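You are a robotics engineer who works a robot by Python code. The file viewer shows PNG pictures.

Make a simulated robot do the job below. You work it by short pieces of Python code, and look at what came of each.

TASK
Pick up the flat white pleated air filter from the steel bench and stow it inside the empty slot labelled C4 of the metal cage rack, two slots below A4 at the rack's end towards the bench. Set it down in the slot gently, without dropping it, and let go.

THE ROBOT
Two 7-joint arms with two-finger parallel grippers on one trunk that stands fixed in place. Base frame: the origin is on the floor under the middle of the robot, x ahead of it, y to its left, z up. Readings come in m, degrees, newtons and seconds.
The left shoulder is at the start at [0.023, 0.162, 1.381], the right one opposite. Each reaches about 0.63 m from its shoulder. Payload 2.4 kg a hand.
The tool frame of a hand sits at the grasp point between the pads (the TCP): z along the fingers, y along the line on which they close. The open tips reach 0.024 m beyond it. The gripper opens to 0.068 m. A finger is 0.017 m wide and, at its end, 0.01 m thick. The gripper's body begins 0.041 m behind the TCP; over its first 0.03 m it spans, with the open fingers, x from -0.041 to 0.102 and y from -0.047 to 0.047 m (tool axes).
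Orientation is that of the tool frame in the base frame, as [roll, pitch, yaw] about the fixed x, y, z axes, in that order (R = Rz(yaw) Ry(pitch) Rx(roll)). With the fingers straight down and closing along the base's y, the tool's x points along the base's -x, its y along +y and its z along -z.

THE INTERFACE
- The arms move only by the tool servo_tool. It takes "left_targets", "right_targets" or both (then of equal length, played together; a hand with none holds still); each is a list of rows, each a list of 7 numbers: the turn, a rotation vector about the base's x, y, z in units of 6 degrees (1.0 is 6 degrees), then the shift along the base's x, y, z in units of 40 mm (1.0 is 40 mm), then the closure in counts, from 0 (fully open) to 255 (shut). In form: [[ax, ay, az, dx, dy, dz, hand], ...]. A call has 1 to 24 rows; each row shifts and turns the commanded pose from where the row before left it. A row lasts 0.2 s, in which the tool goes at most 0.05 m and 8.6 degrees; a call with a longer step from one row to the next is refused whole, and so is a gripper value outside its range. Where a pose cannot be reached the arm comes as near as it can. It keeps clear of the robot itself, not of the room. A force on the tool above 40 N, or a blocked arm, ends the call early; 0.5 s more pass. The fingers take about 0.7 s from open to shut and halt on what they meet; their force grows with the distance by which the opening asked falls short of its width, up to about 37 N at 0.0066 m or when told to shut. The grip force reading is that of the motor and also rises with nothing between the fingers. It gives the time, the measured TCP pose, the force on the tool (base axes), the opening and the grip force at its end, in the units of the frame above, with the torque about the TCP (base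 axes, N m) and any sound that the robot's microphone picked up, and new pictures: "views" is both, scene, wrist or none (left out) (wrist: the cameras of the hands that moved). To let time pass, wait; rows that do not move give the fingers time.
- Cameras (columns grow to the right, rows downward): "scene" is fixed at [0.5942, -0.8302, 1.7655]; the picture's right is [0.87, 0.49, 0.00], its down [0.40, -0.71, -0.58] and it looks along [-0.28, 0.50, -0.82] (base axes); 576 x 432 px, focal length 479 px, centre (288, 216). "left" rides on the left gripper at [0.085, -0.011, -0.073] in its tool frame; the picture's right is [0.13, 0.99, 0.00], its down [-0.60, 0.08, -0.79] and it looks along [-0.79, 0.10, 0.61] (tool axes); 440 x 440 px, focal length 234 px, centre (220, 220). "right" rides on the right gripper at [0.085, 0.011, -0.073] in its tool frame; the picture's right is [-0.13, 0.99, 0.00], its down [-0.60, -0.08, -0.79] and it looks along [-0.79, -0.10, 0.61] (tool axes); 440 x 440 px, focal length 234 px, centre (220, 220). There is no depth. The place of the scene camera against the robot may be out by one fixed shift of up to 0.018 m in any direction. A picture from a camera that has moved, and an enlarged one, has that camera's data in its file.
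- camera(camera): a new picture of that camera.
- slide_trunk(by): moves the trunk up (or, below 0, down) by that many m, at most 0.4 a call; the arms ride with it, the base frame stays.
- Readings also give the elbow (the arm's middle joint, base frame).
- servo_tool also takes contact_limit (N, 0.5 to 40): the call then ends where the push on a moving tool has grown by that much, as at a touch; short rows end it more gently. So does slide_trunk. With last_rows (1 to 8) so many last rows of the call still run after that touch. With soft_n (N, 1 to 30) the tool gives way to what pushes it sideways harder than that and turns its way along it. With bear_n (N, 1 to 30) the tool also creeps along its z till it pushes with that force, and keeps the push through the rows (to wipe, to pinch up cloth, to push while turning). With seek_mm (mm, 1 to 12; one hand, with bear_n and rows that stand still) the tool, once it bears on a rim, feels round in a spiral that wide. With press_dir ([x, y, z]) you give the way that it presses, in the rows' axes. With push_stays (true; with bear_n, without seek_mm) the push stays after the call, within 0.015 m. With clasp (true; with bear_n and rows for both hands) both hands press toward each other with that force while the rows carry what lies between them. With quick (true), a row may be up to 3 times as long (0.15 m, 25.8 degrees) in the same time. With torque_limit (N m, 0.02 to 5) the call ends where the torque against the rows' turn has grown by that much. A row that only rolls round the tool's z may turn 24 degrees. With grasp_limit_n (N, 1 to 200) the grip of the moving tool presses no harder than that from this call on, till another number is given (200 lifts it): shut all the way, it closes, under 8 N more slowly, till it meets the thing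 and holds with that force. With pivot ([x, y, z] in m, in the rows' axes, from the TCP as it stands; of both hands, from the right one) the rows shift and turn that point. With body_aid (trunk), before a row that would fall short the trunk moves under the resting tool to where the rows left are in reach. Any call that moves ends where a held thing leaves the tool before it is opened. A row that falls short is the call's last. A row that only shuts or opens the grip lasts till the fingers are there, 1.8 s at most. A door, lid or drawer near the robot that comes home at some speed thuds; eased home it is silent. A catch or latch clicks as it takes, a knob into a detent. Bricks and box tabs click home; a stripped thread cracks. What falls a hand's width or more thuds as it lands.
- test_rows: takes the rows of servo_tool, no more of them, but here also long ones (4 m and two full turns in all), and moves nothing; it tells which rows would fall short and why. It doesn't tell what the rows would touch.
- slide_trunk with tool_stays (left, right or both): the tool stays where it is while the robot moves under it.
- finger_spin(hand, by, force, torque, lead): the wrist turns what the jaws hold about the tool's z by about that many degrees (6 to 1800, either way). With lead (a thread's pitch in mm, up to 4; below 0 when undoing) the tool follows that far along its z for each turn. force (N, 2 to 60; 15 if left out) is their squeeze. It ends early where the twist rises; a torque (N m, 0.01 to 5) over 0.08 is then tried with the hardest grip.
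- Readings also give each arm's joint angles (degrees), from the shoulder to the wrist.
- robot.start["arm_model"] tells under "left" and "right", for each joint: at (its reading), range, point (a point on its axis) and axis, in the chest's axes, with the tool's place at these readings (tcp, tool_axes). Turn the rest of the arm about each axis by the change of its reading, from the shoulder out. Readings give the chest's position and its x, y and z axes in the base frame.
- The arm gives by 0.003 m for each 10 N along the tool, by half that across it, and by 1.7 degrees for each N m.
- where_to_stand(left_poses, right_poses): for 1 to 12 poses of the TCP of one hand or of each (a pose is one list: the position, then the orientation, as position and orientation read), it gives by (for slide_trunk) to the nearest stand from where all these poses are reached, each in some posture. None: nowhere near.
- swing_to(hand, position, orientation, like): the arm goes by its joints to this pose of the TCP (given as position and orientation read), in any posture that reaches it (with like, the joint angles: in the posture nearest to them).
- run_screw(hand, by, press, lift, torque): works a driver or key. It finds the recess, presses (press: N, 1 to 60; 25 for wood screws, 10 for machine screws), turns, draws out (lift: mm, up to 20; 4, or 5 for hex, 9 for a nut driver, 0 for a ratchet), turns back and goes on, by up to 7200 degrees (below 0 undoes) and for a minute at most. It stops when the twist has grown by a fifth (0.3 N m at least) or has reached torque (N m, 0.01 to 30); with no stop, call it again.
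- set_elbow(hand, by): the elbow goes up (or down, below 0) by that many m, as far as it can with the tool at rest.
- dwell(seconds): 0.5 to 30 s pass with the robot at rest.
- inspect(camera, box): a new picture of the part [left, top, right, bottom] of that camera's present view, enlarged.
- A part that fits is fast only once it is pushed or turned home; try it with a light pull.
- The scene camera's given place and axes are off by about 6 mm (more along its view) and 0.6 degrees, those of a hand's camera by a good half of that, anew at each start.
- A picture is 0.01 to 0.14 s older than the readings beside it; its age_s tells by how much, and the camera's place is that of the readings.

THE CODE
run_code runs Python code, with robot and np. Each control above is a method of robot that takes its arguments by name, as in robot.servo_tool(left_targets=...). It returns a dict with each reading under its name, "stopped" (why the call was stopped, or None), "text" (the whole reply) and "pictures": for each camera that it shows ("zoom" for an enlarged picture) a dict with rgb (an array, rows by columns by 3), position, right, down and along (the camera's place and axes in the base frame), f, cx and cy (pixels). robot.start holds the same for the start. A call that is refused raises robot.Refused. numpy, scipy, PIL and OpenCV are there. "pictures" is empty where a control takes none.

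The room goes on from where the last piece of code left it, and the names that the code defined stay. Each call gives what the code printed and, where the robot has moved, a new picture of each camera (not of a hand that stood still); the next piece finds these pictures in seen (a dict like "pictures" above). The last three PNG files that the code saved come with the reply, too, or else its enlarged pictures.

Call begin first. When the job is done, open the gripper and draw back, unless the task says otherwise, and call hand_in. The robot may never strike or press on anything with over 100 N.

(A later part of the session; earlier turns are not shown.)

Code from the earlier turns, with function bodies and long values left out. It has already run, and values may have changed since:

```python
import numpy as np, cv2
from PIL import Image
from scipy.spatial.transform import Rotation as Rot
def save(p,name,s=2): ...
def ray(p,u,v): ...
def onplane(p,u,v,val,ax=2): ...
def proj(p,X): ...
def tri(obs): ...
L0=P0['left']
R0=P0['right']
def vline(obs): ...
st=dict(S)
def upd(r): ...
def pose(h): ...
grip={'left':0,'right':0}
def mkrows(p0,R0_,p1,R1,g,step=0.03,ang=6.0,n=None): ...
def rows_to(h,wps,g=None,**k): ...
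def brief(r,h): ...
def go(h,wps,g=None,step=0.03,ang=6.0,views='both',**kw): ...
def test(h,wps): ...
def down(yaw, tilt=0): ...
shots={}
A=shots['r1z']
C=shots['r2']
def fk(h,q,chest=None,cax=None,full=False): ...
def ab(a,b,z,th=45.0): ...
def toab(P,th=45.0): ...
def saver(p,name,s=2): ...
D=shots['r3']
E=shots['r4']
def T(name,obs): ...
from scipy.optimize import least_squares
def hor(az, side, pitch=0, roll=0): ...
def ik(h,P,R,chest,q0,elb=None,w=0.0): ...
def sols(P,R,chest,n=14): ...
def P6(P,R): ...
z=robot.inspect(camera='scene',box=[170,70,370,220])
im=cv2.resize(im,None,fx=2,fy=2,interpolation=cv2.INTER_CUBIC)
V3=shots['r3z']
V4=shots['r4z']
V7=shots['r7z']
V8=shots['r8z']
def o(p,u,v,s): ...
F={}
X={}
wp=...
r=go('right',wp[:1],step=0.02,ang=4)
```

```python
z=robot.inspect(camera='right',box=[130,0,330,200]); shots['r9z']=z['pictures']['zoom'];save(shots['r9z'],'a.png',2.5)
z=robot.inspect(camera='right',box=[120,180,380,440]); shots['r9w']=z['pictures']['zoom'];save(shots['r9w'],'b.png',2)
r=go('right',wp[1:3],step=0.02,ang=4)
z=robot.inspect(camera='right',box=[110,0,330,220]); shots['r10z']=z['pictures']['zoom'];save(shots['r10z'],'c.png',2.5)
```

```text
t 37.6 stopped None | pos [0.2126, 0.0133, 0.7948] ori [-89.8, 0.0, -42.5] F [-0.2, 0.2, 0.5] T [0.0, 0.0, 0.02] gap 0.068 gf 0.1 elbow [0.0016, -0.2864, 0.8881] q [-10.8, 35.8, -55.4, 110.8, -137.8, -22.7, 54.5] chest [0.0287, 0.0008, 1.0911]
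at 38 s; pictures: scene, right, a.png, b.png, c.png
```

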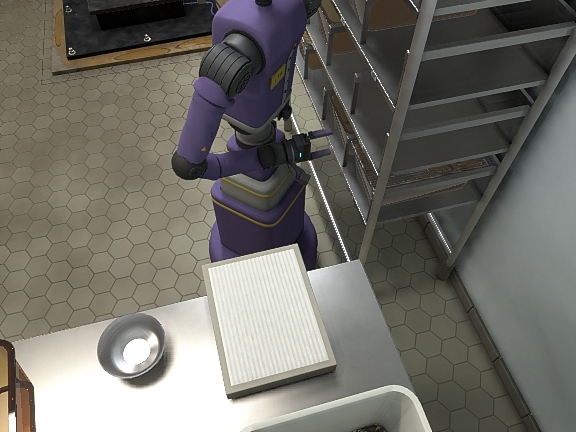

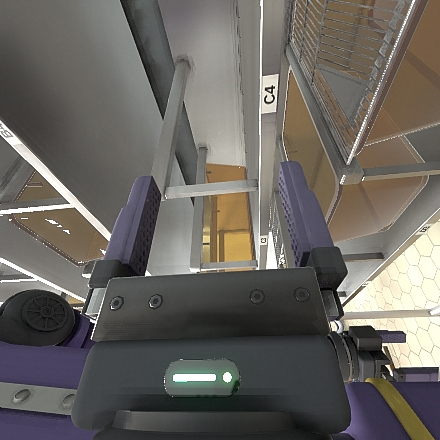

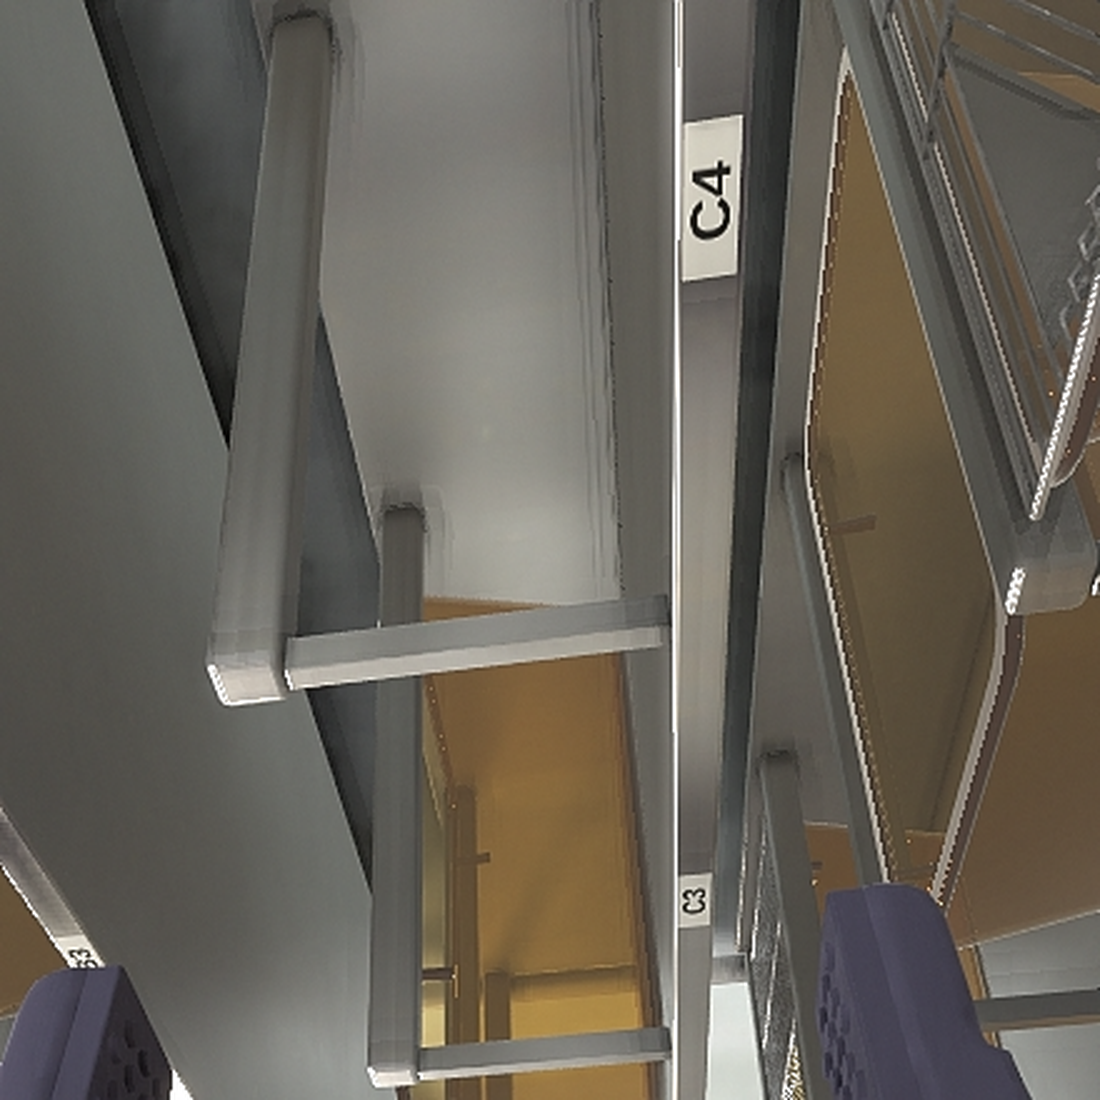

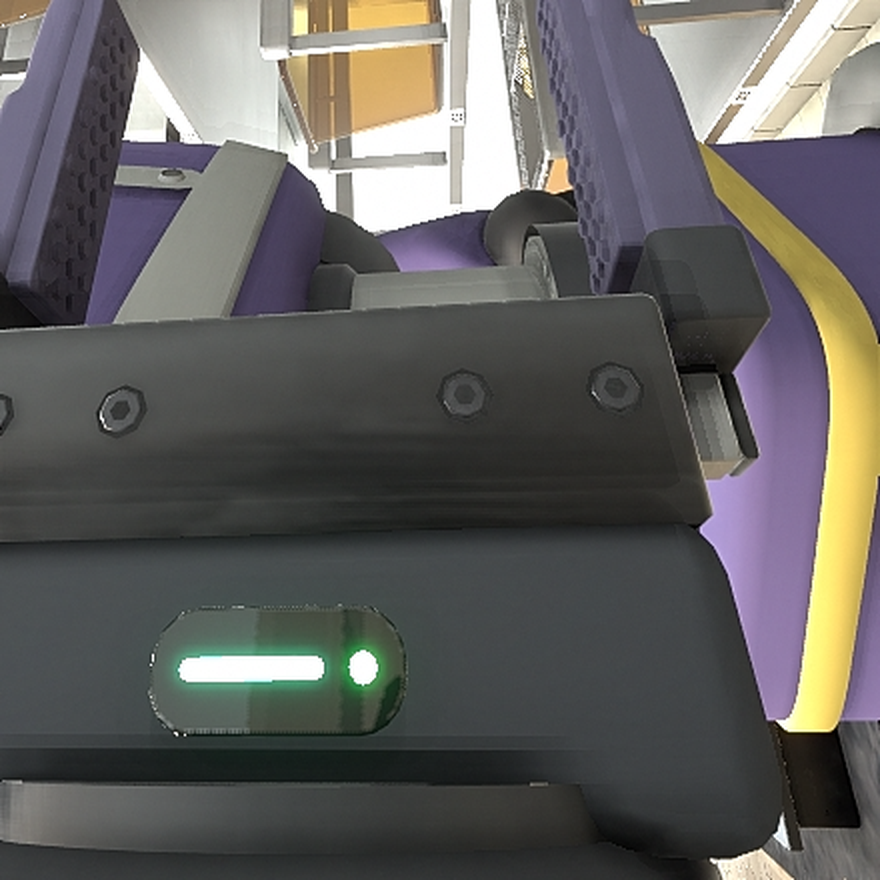

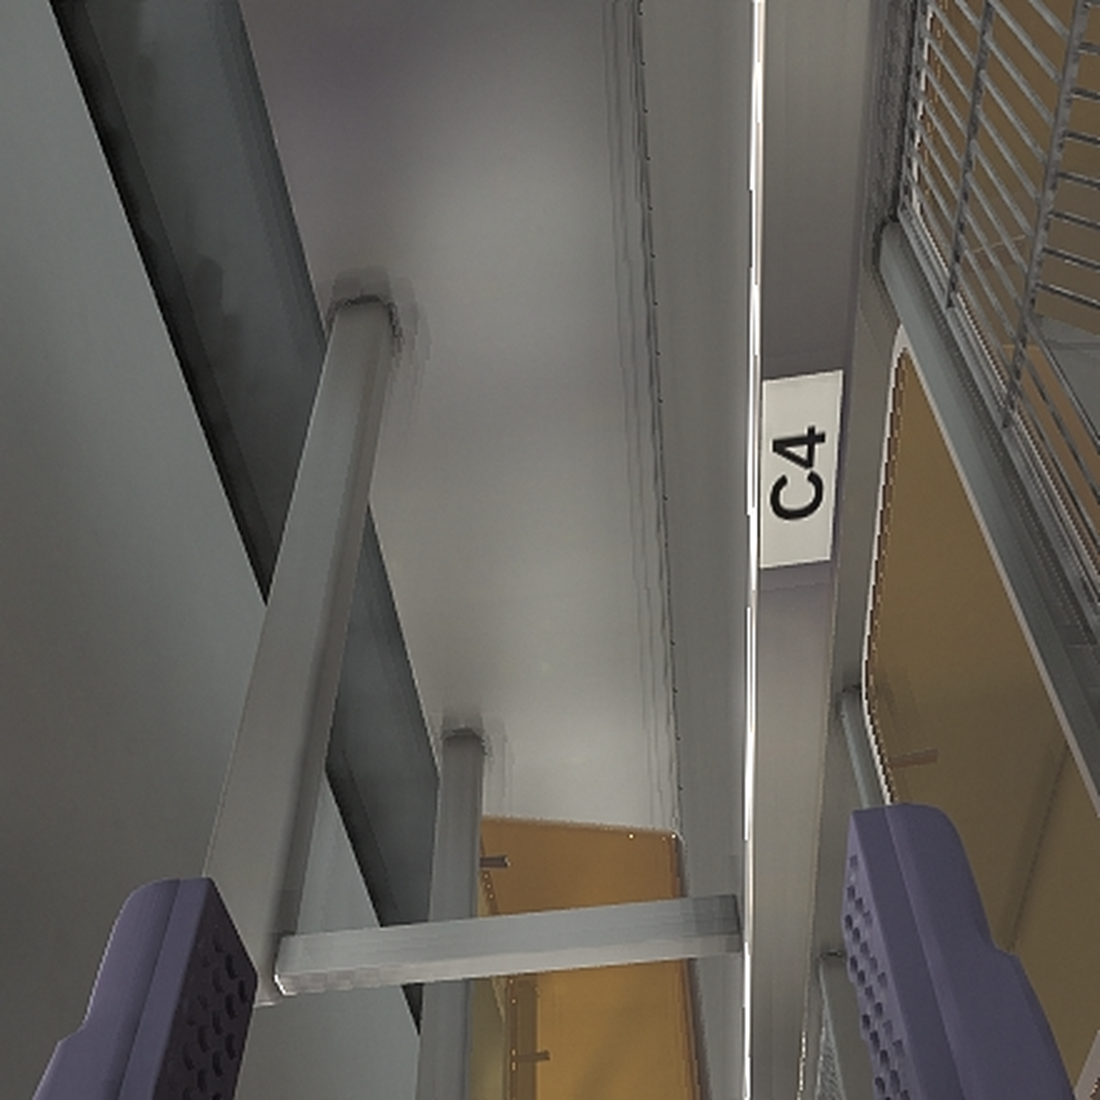

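```python
w1=[(ab(0.18,-0.18,0.80),hor(12,-1))]
t=test('right',w1)
r=go('right',w1,step=0.02,ang=5)
z=robot.inspect(camera='right',box=[110,20,340,250]); shots['r11z']=z['pictures']['zoom'];save(shots['r11z'],'a.png',2.5)
print(hor(45,-1,0,-90).as_matrix())
w2=[(ab(0.15,-0.145,0.80),hor(40,-1,0,-45)),(ab(0.13,-0.14,0.80),hor(45,-1,0,-90))]
t=test('right',w2)
```

```text
every row is in reach
t 40.2 stopped None | pos [0.2537, 0.0002, 0.8003] ori [-90.3, 0.0, -78.4] F [-0.2, 0.0, 0.3] T [-0.01, -0.01, 0.01] gap 0.068 gf 0.1 elbow [0.0029, -0.2289, 0.8619] q [-8.0, 21.3, -62.3, 106.2, -99.8, -53.7, 11.3] chest [0.0286, -0.001, 1.0925]
[[ 0.      0.7071  0.7071]
 [-0.     -0.7071  0.7071]
 [ 1.     -0.      0.    ]]
every row is in reach
at 40 s; pictures: scene, right, a.png
```

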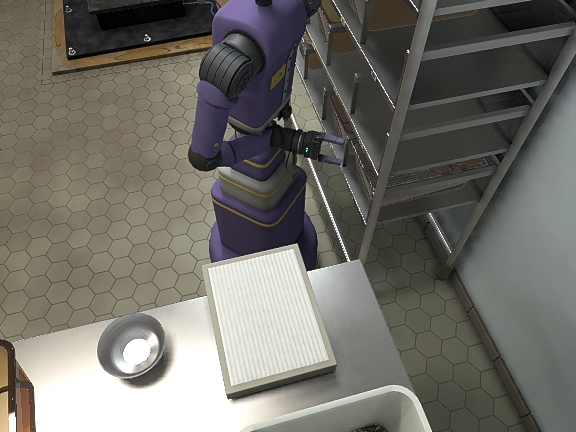

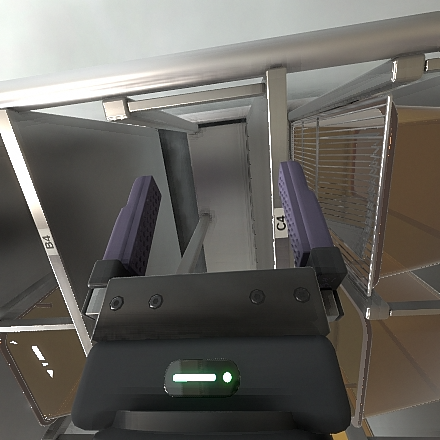

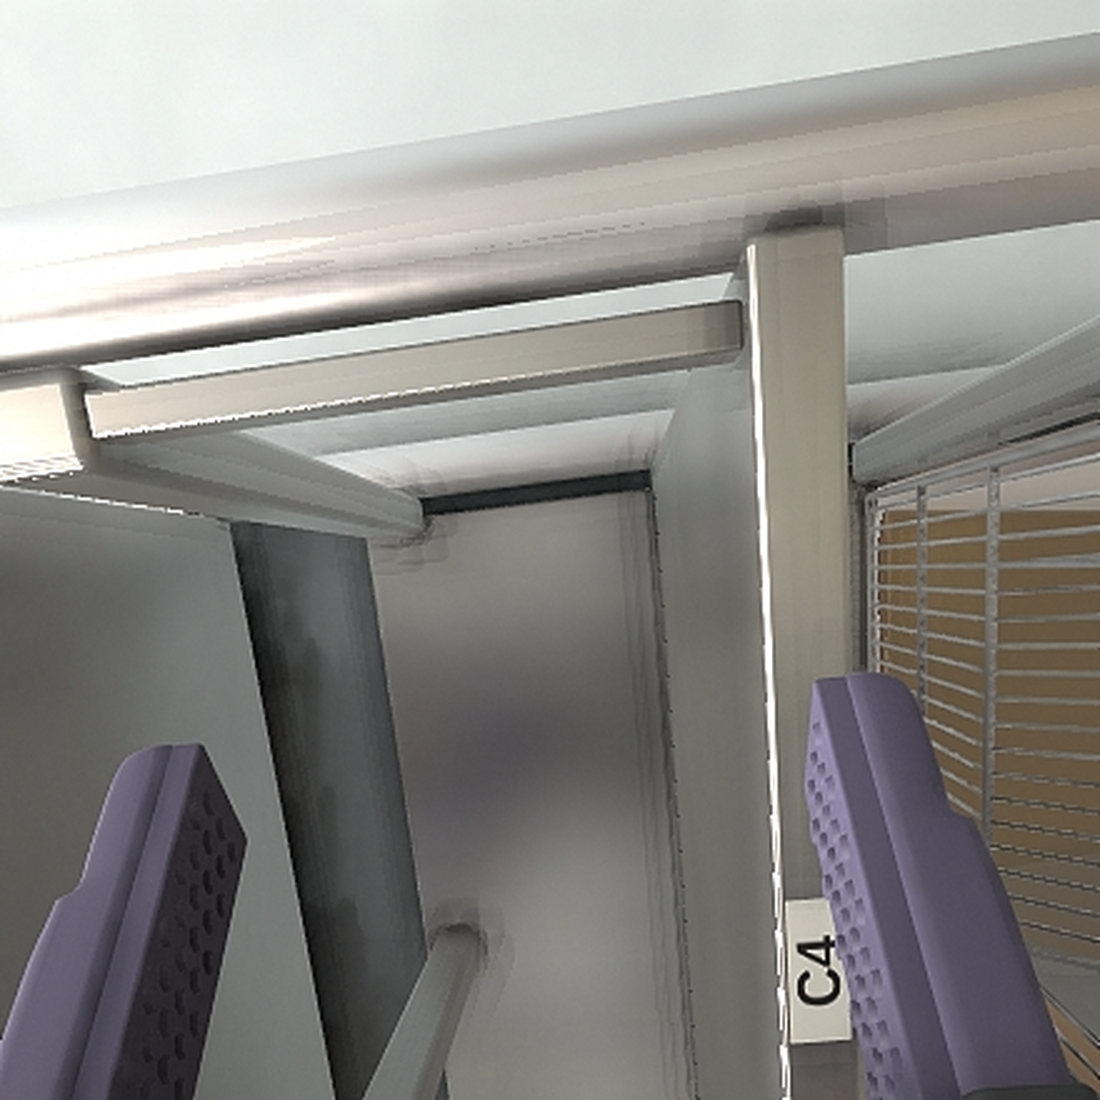

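```python
w2=[(ab(0.175,-0.16,0.80),hor(30,-1,0,-45)),(ab(0.17,-0.15,0.80),hor(45,-1,0,-90))]
t=test('right',w2)
r=go('right',w2,step=0.02,ang=6)
shots['r12']=r['pictures']['right']
z=robot.inspect(camera='right',box=[60,0,400,340]); shots['r12z']=z['pictures']['zoom'];save(shots['r12z'],'a.png',2.5)
```

```text
every row is in reach
t 44.0 stopped None | pos [0.2266, 0.0142, 0.7992] ori [-91.4, -89.8, -43.5] F [0.3, -0.3, 0.4] T [-0.02, -0.03, -0.02] gap 0.068 gf 0.1 elbow [0.0308, -0.2902, 0.8879] q [-1.8, 38.4, -65.0, 111.9, -115.8, -28.1, -52.7] chest [0.0281, 0.0009, 1.092]
at 44 s; pictures: scene, right, a.png
```

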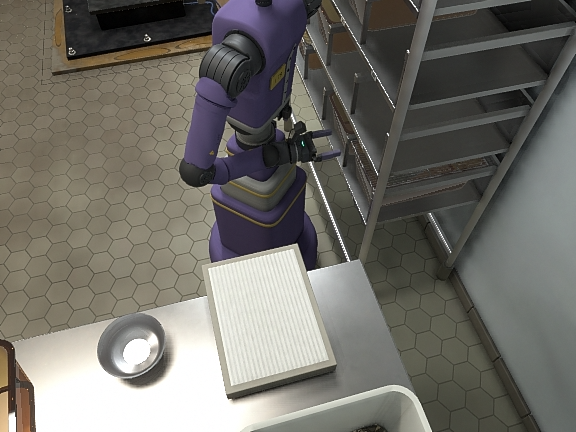

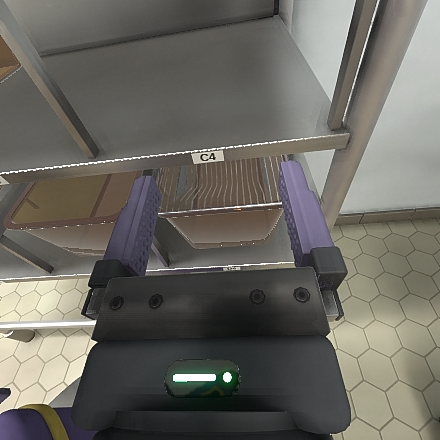

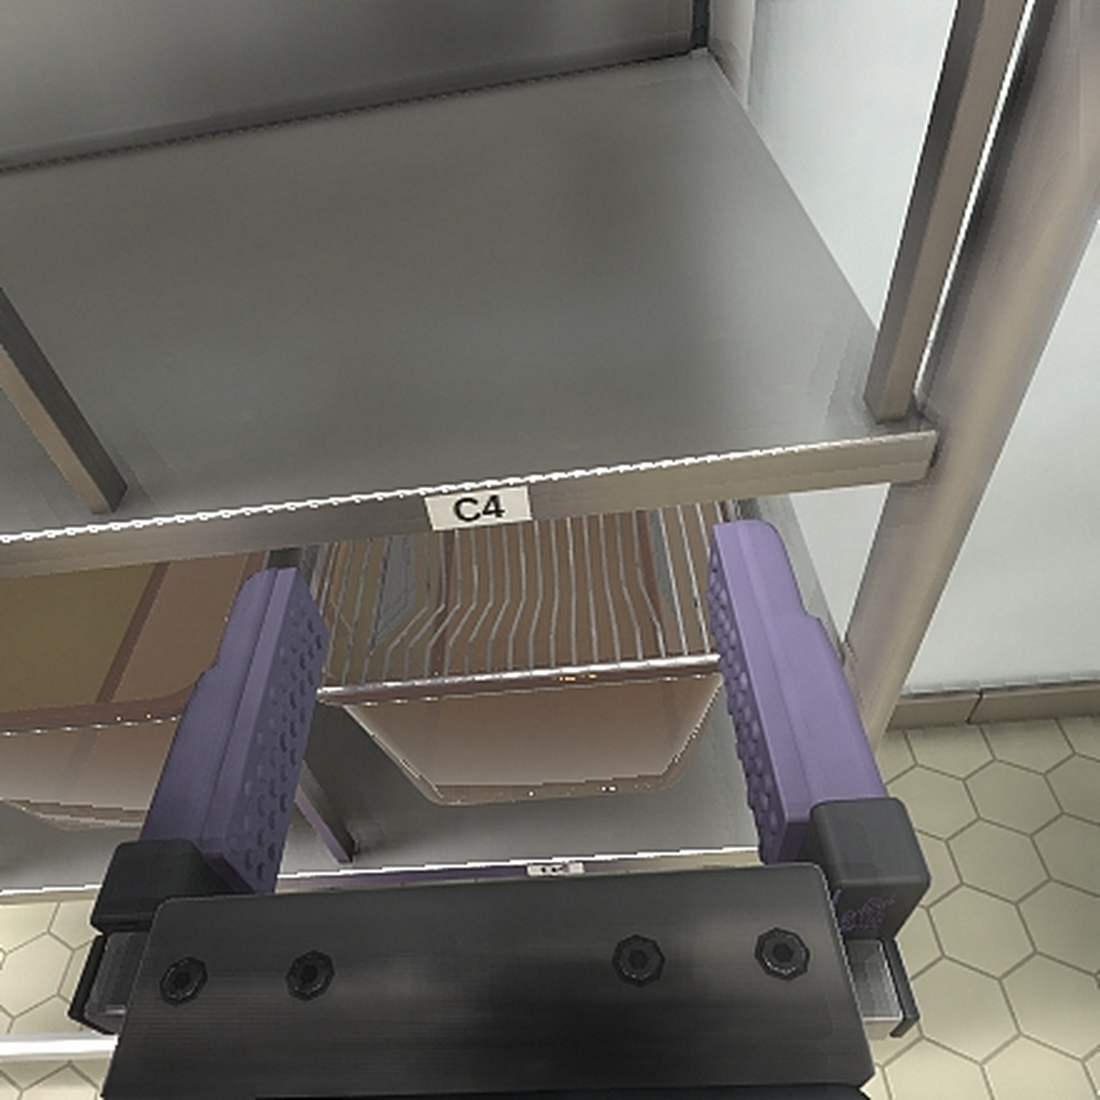

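```python
V9,V10,V11,V12=[shots[k] for k in('r9z','r10z','r11z','r12z')]
F['label']+=[o(V9,712,199,2.5),o(V10,799,473,2.5),o(V11,820,970,2.5),o(V12,479.5,508,2.5)]
F['corner']+=[o(V11,751,245,2.5),o(V12,935,433,2.5)]
F['Rpost top']+=[o(V11,93,438,2.5)]
F['Rpost bot']+=[o(V11,742,347,2.5),o(V12,877,422,2.5)]
F['Lpost top']+=[o(V9,288,671,2.5),o(V10,276,977,2.5)]
F['Lpost bot']+=[o(V9,667,625,2.5),o(V10,739,929,2.5),o(V12,110,513,2.5)]
F['Lpost bot rear']+=[o(V9,668,595,2.5),o(V10,735,895,2.5),o(V12,127,491,2.5)]
F['rail back']+=[o(V9,302,24,2.5),o(V10,363,310,2.5),o(V11,456,937,2.5)]
F['C3']=[o(D,682,329,2),o(E,800,200,2),o(V9,695,900,2.5),(V10,(263.5-110)*2,240*2)]
F['back corner']=[o(V11,651,487,2.5),o(V12,692,51,2.5)]
F['nl top']=[(A,34,94.5),(C,62.5,245.5)]
F['nr top']=[(A,408.5,50.5),(C,237.5,231),(shots['r5'],180,57)]
F['nl bot']=[(A,52.5,69.5),(C,75.5,225.5)]
F['nr bot']=[(A,401.5,29),(C,235.5,213)]
F['fr top']=[(A,408.5,385),(shots['r5'],109,166)]
F['bench']=[(shots['r1'],340,143.5),(R0,142,78),(C,336,232.5),(shots['r5'],239,107)]
F.pop('A4',None);F.pop('B4',None)
def corr(p,m):
    Rc=np.c_[p['right'],p['down'],p['along']]
    R2=Rc@Rot.from_rotvec(np.radians(m[:3])).as_matrix()
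    q=dict(p);q['right'],q['down'],q['along']=R2.T;q['position']=np.array(p['position'])+Rc@(m[3:6]/1000);return q
names=list(F)
def res(x):
    m=x[:6];out=list(m[:3]/0.4)+list(m[3:6]/3.5)
    for i,k in enumerate(names):
        P=x[6+3*i:9+3*i]
        for p,u,v in F[k]:
            out+=list((proj(corr(p,m),P)-[u,v])*234/p['f']/0.5)
    return np.array(out)
x0=np.r_[np.zeros(6),np.concatenate([tri(F[k])[0] for k in names])]
s=least_squares(res,x0,loss='soft_l1')
mount=s.x[:6];print('mount',mount,'rms',np.sqrt(np.mean(s.fun[6:]**2))*0.5)
X={}
for i,k in enumerate(names):
    X[k]=s.x[6+3*i:9+3*i]
    print(k,X[k],toab(X[k]),[tuple(np.round((proj(corr(p,mount),X[k])-[u,v])*234/p['f'],1).tolist()) for p,u,v in F[k]])
```

```text
mount [ 0.2727  0.1397 -0.0505  2.1073 -2.2354 -3.0249] rms 0.48658182515883774
corner [0.3828 0.0138 0.7591] [ 0.2804 -0.2609  0.7591] [(0.2, -0.5), (-0.4, 0.2), (2.2, 0.3), (-0.7, -0.1), (0.3, 0.3), (0.1, -0.5)]
label [0.2926 0.1013 0.7522] [ 0.2785 -0.1353  0.7522] [(0.2, -0.5), (-0.8, 0.2), (0.6, 0.1), (-0.7, -0.2), (-0.3, 0.6), (0.7, -0.7), (-0.2, 1.3), (-0.0, -0.2)]
Rpost top [0.3767 0.0279 0.8767] [ 0.2861 -0.2467  0.8767] [(0.5, -0.3), (-0.5, 0.2), (0.2, -0.0), (-0.8, -0.4), (0.1, 0.4)]
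Rpost bot [0.3768 0.0275 0.7608] [ 0.2859 -0.247   0.7608] [(0.5, -0.4), (-0.8, -0.2), (1.4, -0.2), (-0.8, -0.1), (0.0, 0.7), (0.0, -0.4)]
Lpost top [0.2176 0.1871 0.8762] [ 0.2862 -0.0216  0.8762] [(-0.2, 0.1), (-0.7, 0.5), (0.9, 1.1), (-0.3, 0.0), (0.3, -0.4)]
Lpost bot [0.2174 0.1852 0.7608] [ 0.2847 -0.0228  0.7608] [(-0.5, -0.1), (-0.1, -0.1), (0.1, 0.4), (0.3, 1.0), (0.1, -0.5)]
Lpost bot rear [0.2262 0.1918 0.7607] [ 0.2956 -0.0243  0.7607] [(-0.6, -0.5), (0.4, -0.1), (-0.6, 0.4), (0.3, 0.3), (-0.0, -0.6)]
rail back [0.4985 0.4631 0.8884] [ 0.68   -0.025   0.8884] [(0.3, -0.8), (0.5, 0.2), (-0.3, -0.0), (-0.3, 0.3), (-0.1, -0.0), (0.0, -1.0), (0.6, -0.0)]
C3 [0.1289 0.2662 0.7513] [0.2794 0.0971 0.7513] [(0.5, -0.2), (-0.9, 0.3), (-0.2, 0.2), (0.4, 0.2)]
back corner [0.6592 0.3036 0.7606] [ 0.6808 -0.2515  0.7606] [(0.1, 0.1), (0.1, -0.0)]
nl top [ 0.2049 -0.5059  0.9117] [-0.2129 -0.5026  0.9117] [(0.1, 0.0), (-0.1, -0.0)]
nr top [ 0.3456 -0.3657  0.9077] [-0.0142 -0.503   0.9077] [(0.2, 0.4), (-0.6, -0.3), (0.2, 0.1)]
nl bot [ 0.2045 -0.5053  0.8797] [-0.2127 -0.5019  0.8797] [(-0.2, -0.1), (0.2, 0.1)]
nr bot [ 0.344  -0.3651  0.8803] [-0.0149 -0.5014  0.8803] [(0.2, 0.0), (-0.1, -0.0)]
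fr top [ 0.5232 -0.545   0.9157] [-0.0154 -0.7554  0.9157] [(-0.6, 0.3), (0.4, -0.1)]
bench [ 0.4663 -0.3128  0.8755] [ 0.1086 -0.5509  0.8755] [(-0.5, -1.0), (0.5, -0.0), (0.2, 0.1), (-0.6, 0.4)]
at 44 s; pictures: none, as the robot has not moved
```

```python
w3=[(ab(0.16,-0.17,0.80),hor(40,-1,0,-45)),(ab(0.12,-0.21,0.81),hor(35,-1)),(ab(0.04,-0.30,0.86),hor(5,-1)),(ab(-0.05,-0.38,0.895),hor(-25,-1)),(ab(-0.1137,-0.42,0.895),hor(-45,-1))]
t=test('right',w3+[(ab(-0.1137,-0.52,0.895),hor(-45,-1)),(ab(-0.1137,-0.52,0.93),hor(-45,-1))])
if 'every row' in t['text']:
    r=go('right',w3,step=0.025,ang=6)
    shots['g1']=r['pictures']['right'];save(shots['g1'],'a.png',2.5)
```

```text
every row is in reach
t 51.9 stopped None | pos [0.2177, -0.3776, 0.8961] ori [-89.9, 0.2, -134.8] F [-0.4, 0.4, -0.7] T [-0.01, 0.0, 0.0] gap 0.068 gf 0.1 elbow [0.055, -0.4029, 1.0593] q [-17.1, 89.2, -51.4, 135.7, -48.3, -112.2, 46.0] chest [0.0288, -0.0011, 1.091]
at 52 s; pictures: scene, right, a.png
```

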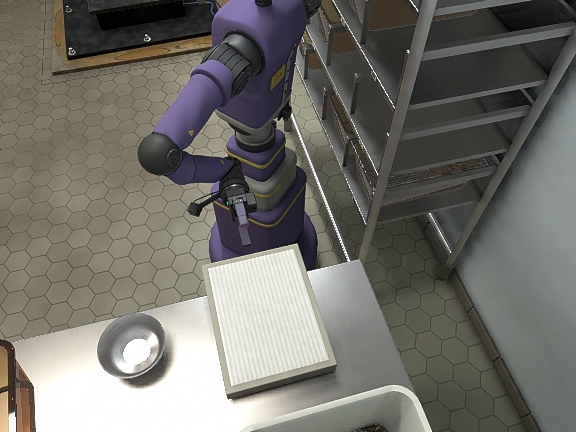

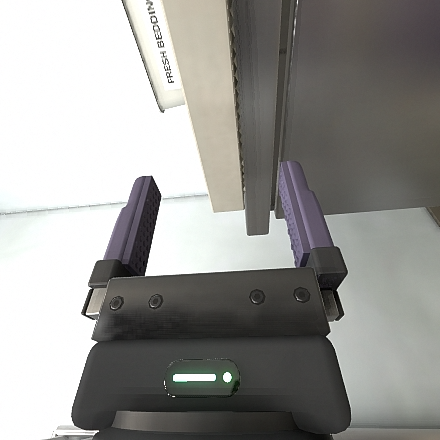

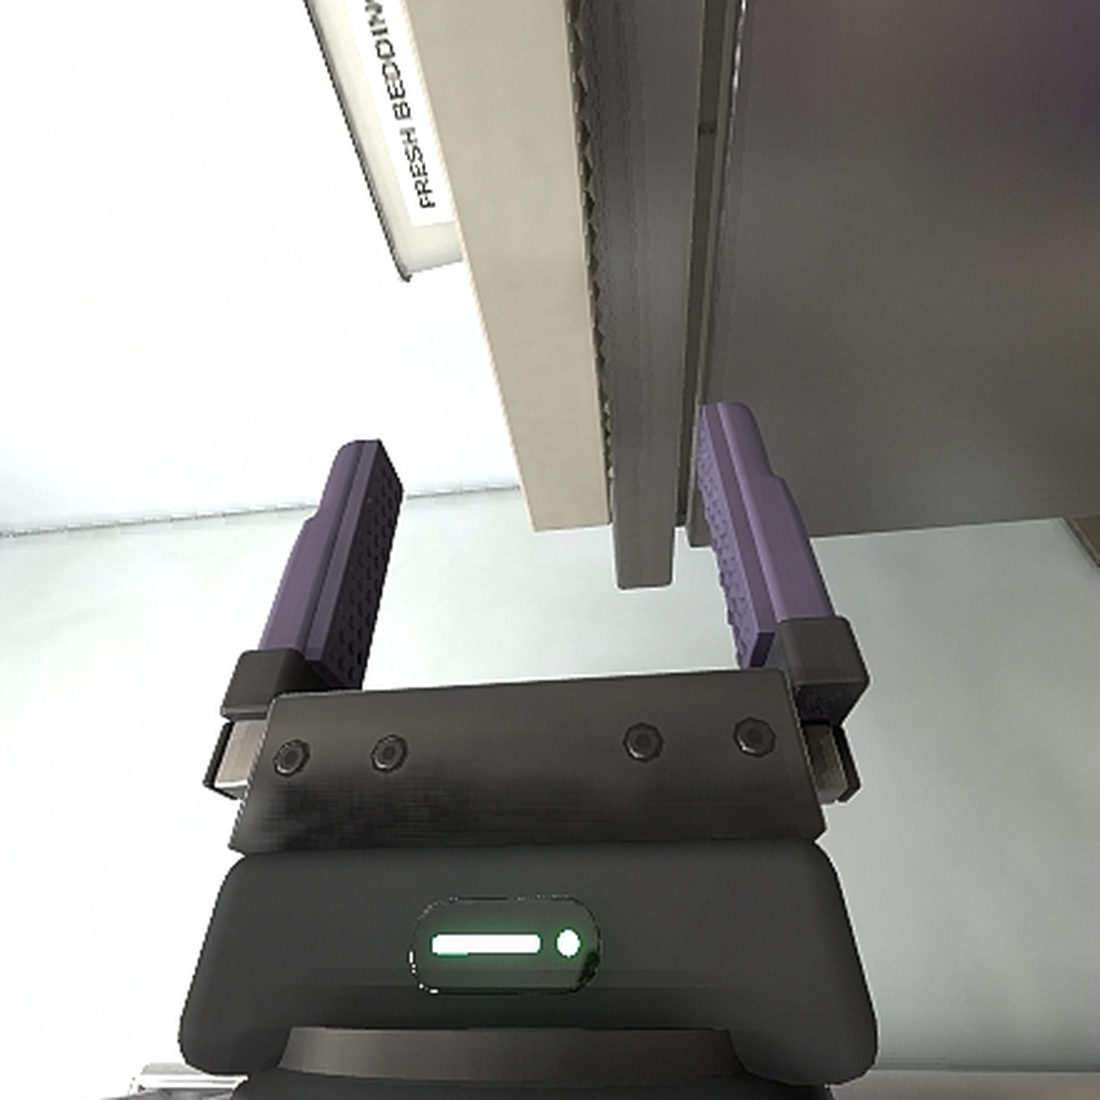

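```python
def on_b(p,u,v,b,ax=1):
    o_,d=ray(corr(p,mount),u,v);o_=toab(o_);d=toab(d);return o_+d*(b-o_[ax])/d[ax]
G=shots['g1']
for u,v in((533,531),(402,0),(609,524),(563,0)): print(on_b(G,u/2.5,v/2.5,-0.5025))
for u,v in((619,588),(671,585)): print('bench',on_b(G,u/2.5,v/2.5,-0.553))
# overhang from first wrist view: bench edge pixels on plane z=0.88
for u,v in((850,226),(60,305)):
    o_,d=ray(corr(A,mount),u/2,v/2);print('edge',toab(o_+d*(0.879-o_[2])/d[2]))
for u,v in((68,189),(817,101),(817,770),(317,799)):
    o_,d=ray(corr(A,mount),u/2,v/2);print('top',toab(o_+d*(0.91-o_[2])/d[2]))
r=go('right',[(ab(-0.1137,-0.465,0.895),hor(-45,-1))],step=0.015)
z=robot.inspect(camera='right',box=[110,0,330,220]); shots['g2']=z['pictures']['zoom'];save(shots['g2'],'a.png',2.5)
```

```text
[-0.0172 -0.5025  0.9128]
[-0.1812 -0.5025  0.9133]
[-0.0175 -0.5025  0.8813]
[-0.1772 -0.5025  0.8822]
bench [ 0.1061 -0.553   0.878 ]
bench [ 0.107  -0.553   0.8457]
edge [-0.0014 -0.552   0.879 ]
edge [-0.2464 -0.5521  0.879 ]
top [-0.2138 -0.5032  0.91  ]
top [-0.0147 -0.5016  0.91  ]
top [-0.0135 -0.7615  0.91  ]
top [-0.2125 -0.7612  0.91  ]
t 53.0 stopped None | pos [0.2469, -0.4102, 0.8937] ori [-89.9, 0.1, -134.8] F [0.6, -0.2, -0.9] T [0.0, 0.03, 0.0] gap 0.068 gf 0.1 elbow [0.0621, -0.4015, 1.078] q [-13.8, 92.8, -48.2, 128.3, -40.8, -102.7, 51.0] chest [0.029, -0.0012, 1.091]
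at 53 s; pictures: scene, right, a.png
```

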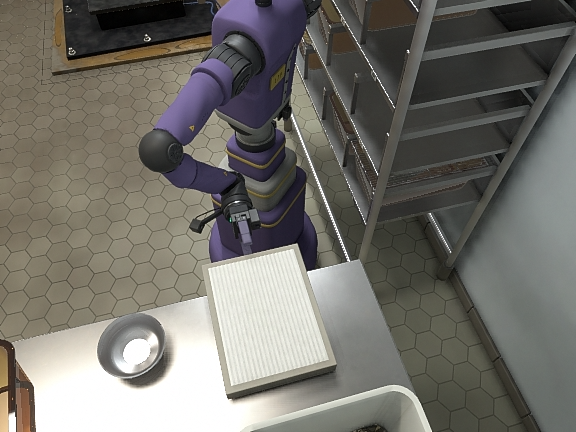

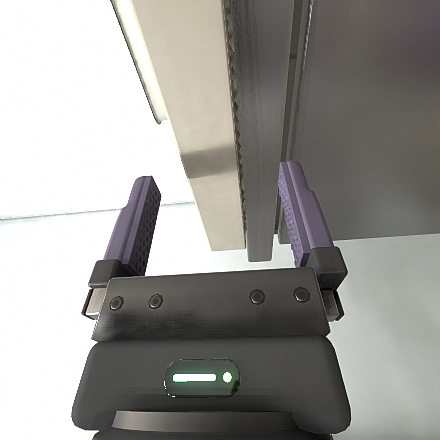

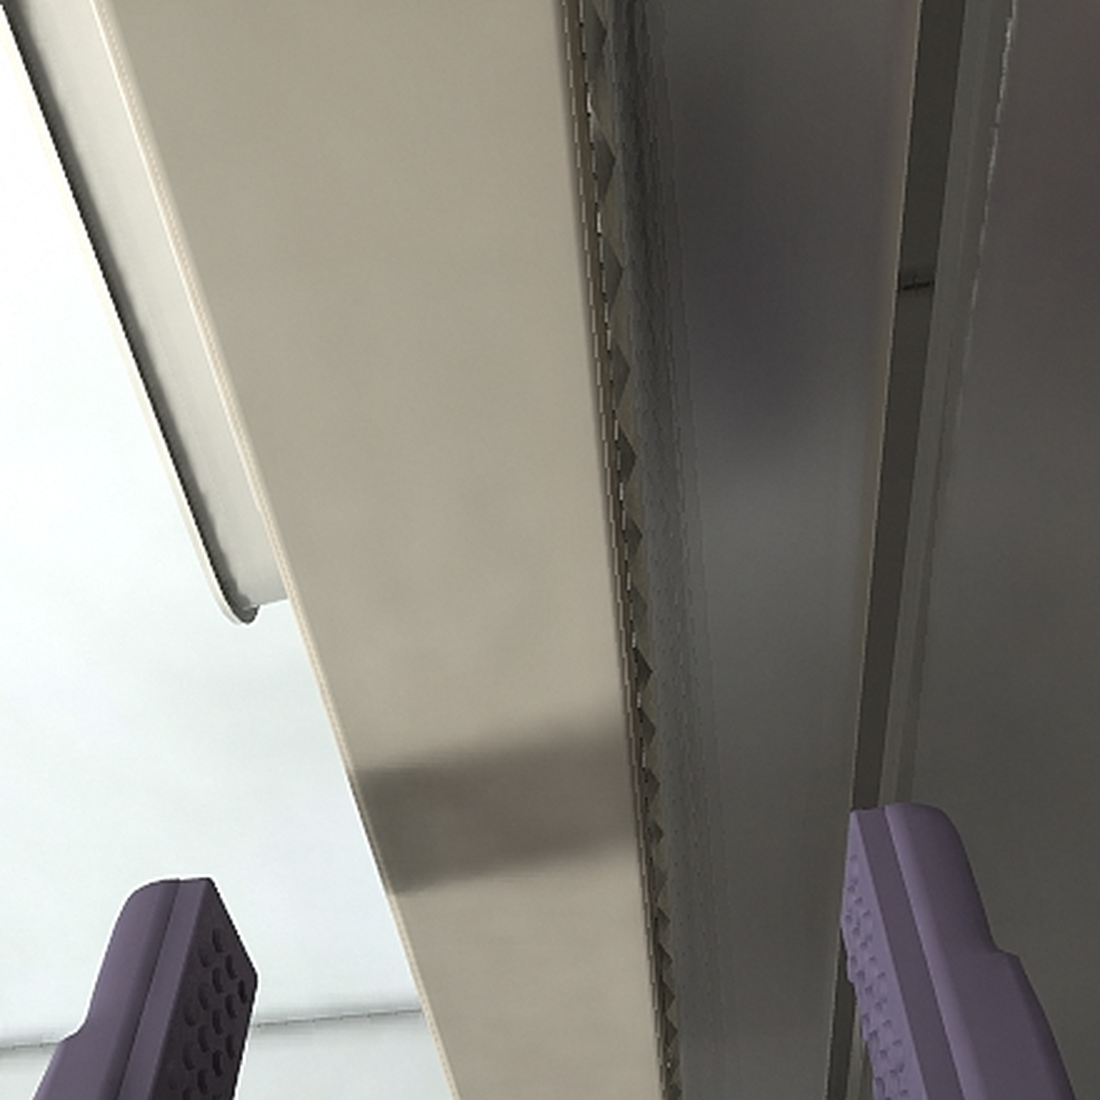

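```python
r=go('right',[(ab(-0.1137,-0.518,0.896),hor(-45,-1))],step=0.008,contact_limit=5)
print(toab(st['right_position']))
shots['g3']=r['pictures']['right'];save(shots['g3'],'a.png',2.5)
```

```text
t 55.7 stopped None | pos [0.2879, -0.4456, 0.8961] ori [-90.1, 0.0, -135.2] F [0.1, -0.2, -0.5] T [0.0, 0.02, -0.01] gap 0.068 gf 0.1 elbow [0.0633, -0.4033, 1.0771] q [-9.3, 92.8, -43.3, 118.5, -35.3, -90.2, 50.9] chest [0.0292, -0.0016, 1.0912]
[-0.1115 -0.5187  0.8961]
at 56 s; pictures: scene, right, a.png
```

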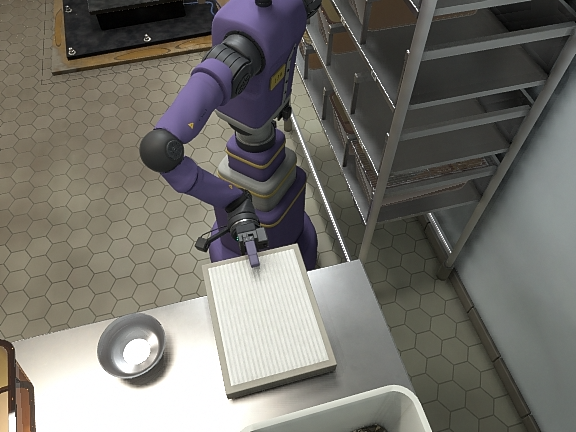

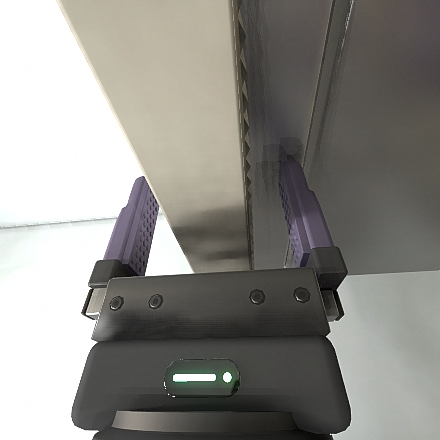

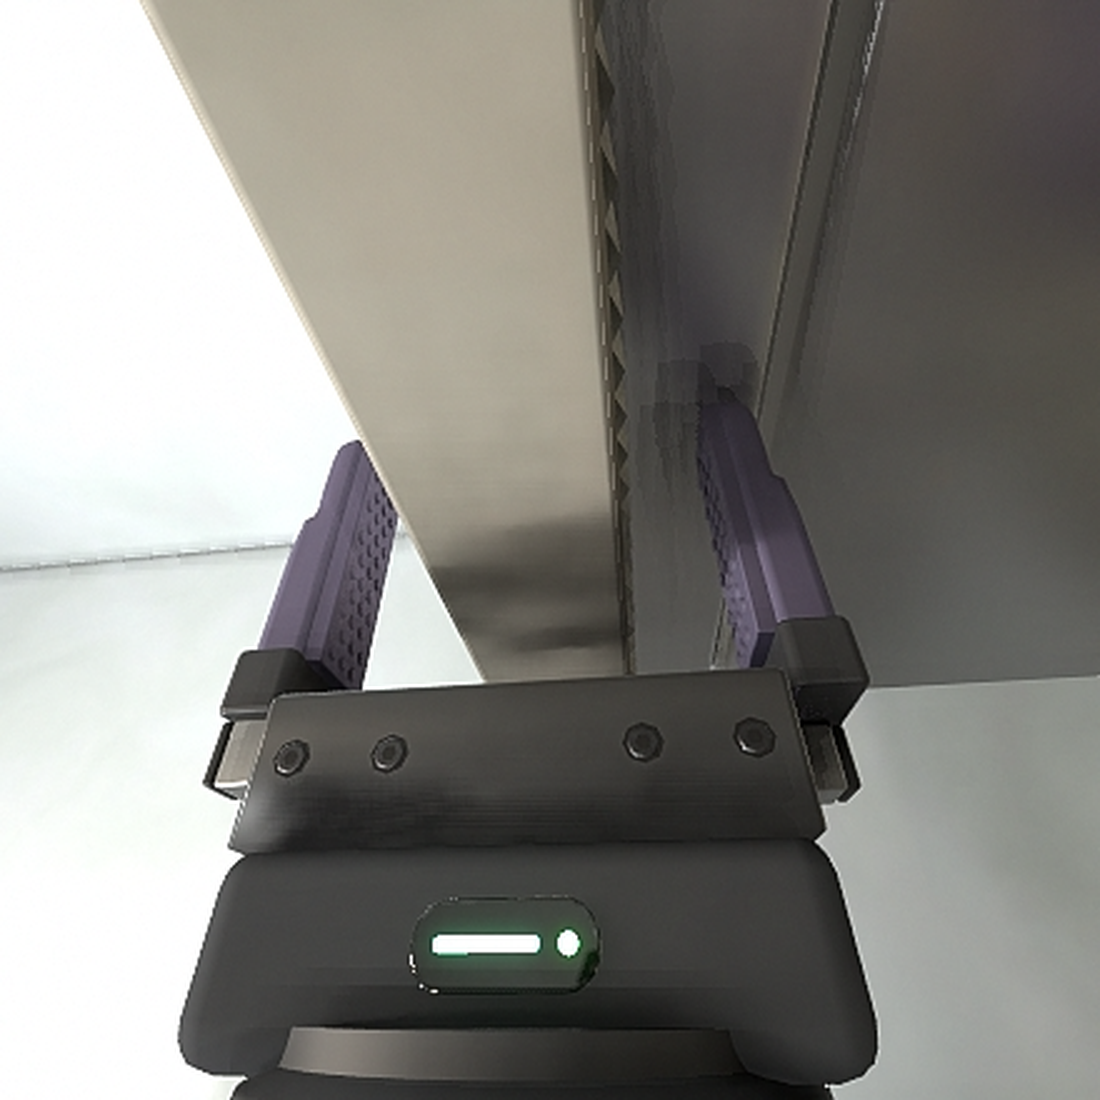

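```python
r=upd(robot.servo_tool(right_targets=[[0,0,0,*(ab(-0.002,0,0)/0.04),0],[0,0,0,0,0,0,0]]));brief(r,'right')
r=upd(robot.servo_tool(right_targets=[[0,0,0,0,0,0,90],[0,0,0,0,0,0,120],[0,0,0,0,0,0,255],[0,0,0,0,0,0,255],[0,0,0,0,0,0,255],[0,0,0,0,0,0,255]],grasp_limit_n=25,views='both'));grip['right']=255
print(r['text']);print(toab(st['right_position']))
shots['g4']=r['pictures']['right'];shots['g4s']=r['pictures']['scene'];Pg,Rg=pose('right')
z=robot.inspect(camera='scene',box=[170,230,400,402.5]); shots['g4sz']=z['pictures']['zoom'];save(shots['g4sz'],'b.png')
```

```text
t 56.3 stopped None | pos [0.2849, -0.4471, 0.8951] ori [-90.1, 0.0, -135.2] F [0.2, -0.7, 0.4] T [-0.02, 0.04, -0.01] gap 0.068 gf 0.1 elbow [0.0654, -0.4004, 1.0818] q [-9.5, 93.3, -43.7, 118.4, -35.3, -90.3, 51.7] chest [0.0292, -0.0016, 1.0912]
t: 58.9
left_position: [-0.0611, 0.2413, 0.5512]
left_orientation: [180.0, 0.1, 179.9]
left_contact_force: [0.3, -0.4, -1.0]
left_mean force: [0.11, -0.11, 0.01]
left_torque: [0.02, -0.04, 0.0]
left_finger_gap: 0.068
left_grip_force: 0.0
left_joint angles: [-45.1, 25.9, -16.7, 75.5, 5.9, -19.5, 24.8]
left_elbow: [-0.1055, 0.2608, 0.9356]
right_position: [0.2855, -0.4457, 0.8982]
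right_orientation: [-89.5, 0.0, -135.3]
right_contact_force: [-2.3, -0.1, 6.4]
right_mean force: [-0.31, -0.28, 2.01]
right_torque: [-0.1, -0.04, -0.03]
right_finger_gap: 0.0339
right_grip_force: 22.3
right_joint angles: [-9.5, 92.8, -43.6, 118.2, -35.7, -90.5, 51.3]
right_elbow: [0.0611, -0.4033, 1.0795]
right joints allow a turn about the tool's z of: [120.0, -220.0]
trunk travel left (down, up): [-0.304, 0.545]
chest position: [0.0285, -0.0009, 1.0919]
chest axes: [[0.9937, 0.0, -0.1121], [0.0001, 1.0, 0.0006], [0.1121, -0.0006, 0.9937]]
[-0.1133 -0.517   0.8982]
at 59 s; pictures: scene, right, b.png
```

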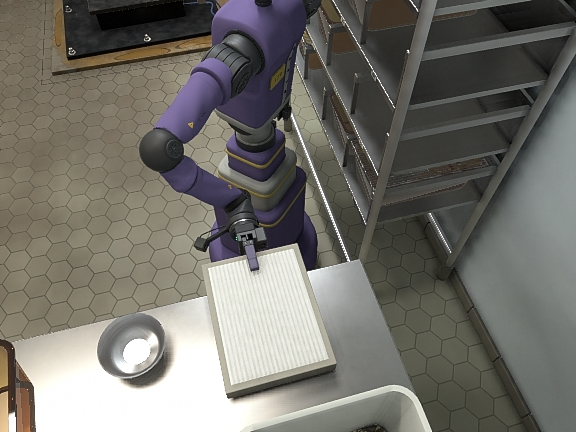

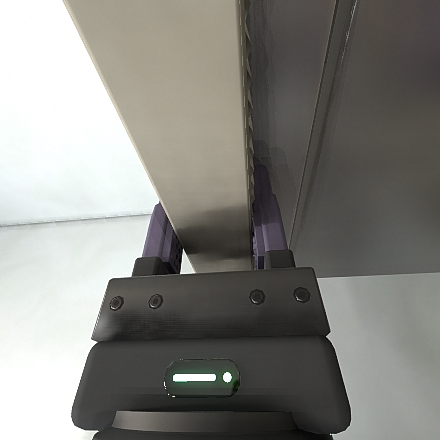

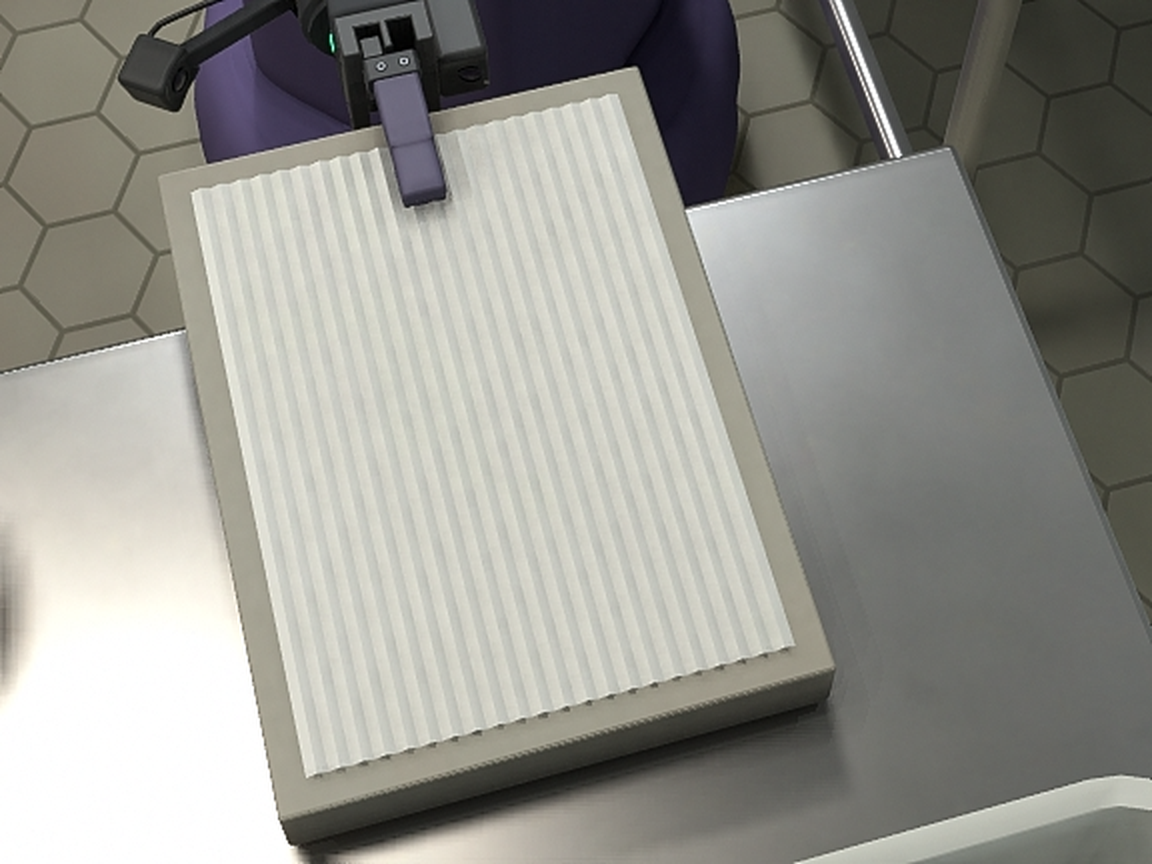

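```python
r=upd(robot.servo_tool(right_targets=[[0,0,0,0,0,0.1,255]]*8+[[0,0,0,0,0,0,255]]*4,views='both'))
print(r['text']);print(toab(st['right_position']))
shots['g5']=r['pictures']['right']
z=robot.inspect(camera='scene',box=[170,230,400,402.5]); shots['g5sz']=z['pictures']['zoom'];save(shots['g5sz'],'b.png')
```

```text
t: 61.4
left_position: [-0.0607, 0.241, 0.5514]
left_orientation: [180.0, 0.1, 179.9]
left_contact_force: [0.1, 0.1, 0.0]
left_mean force: [-0.06, 0.54, -0.05]
left_torque: [0.0, -0.01, 0.03]
left_finger_gap: 0.068
left_grip_force: 0.0
left_joint angles: [-45.1, 25.9, -16.7, 75.5, 5.9, -19.5, 24.8]
left_elbow: [-0.1055, 0.2608, 0.9356]
right_position: [0.2848, -0.4461, 0.9275]
right_orientation: [-90.4, -0.1, -135.2]
right_contact_force: [-0.3, -0.6, -1.7]
right_mean force: [-0.02, -0.21, -1.16]
right_torque: [0.13, 0.14, 0.01]
right_finger_gap: 0.0339
right_grip_force: 21.8
right_joint angles: [-8.1, 102.7, -45.4, 125.1, -29.6, -92.1, 54.7]
right_elbow: [0.073, -0.3987, 1.1203]
right joints allow a turn about the tool's z of: [120.0, -280.0]
trunk travel left (down, up): [-0.304, 0.545]
chest position: [0.0291, -0.0027, 1.0913]
chest axes: [[0.9936, 0.0001, -0.1131], [0.0, 1.0, 0.0012], [0.1131, -0.0012, 0.9936]]
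[-0.1141 -0.5168  0.9275]
at 61 s; pictures: scene, right, b.png
```

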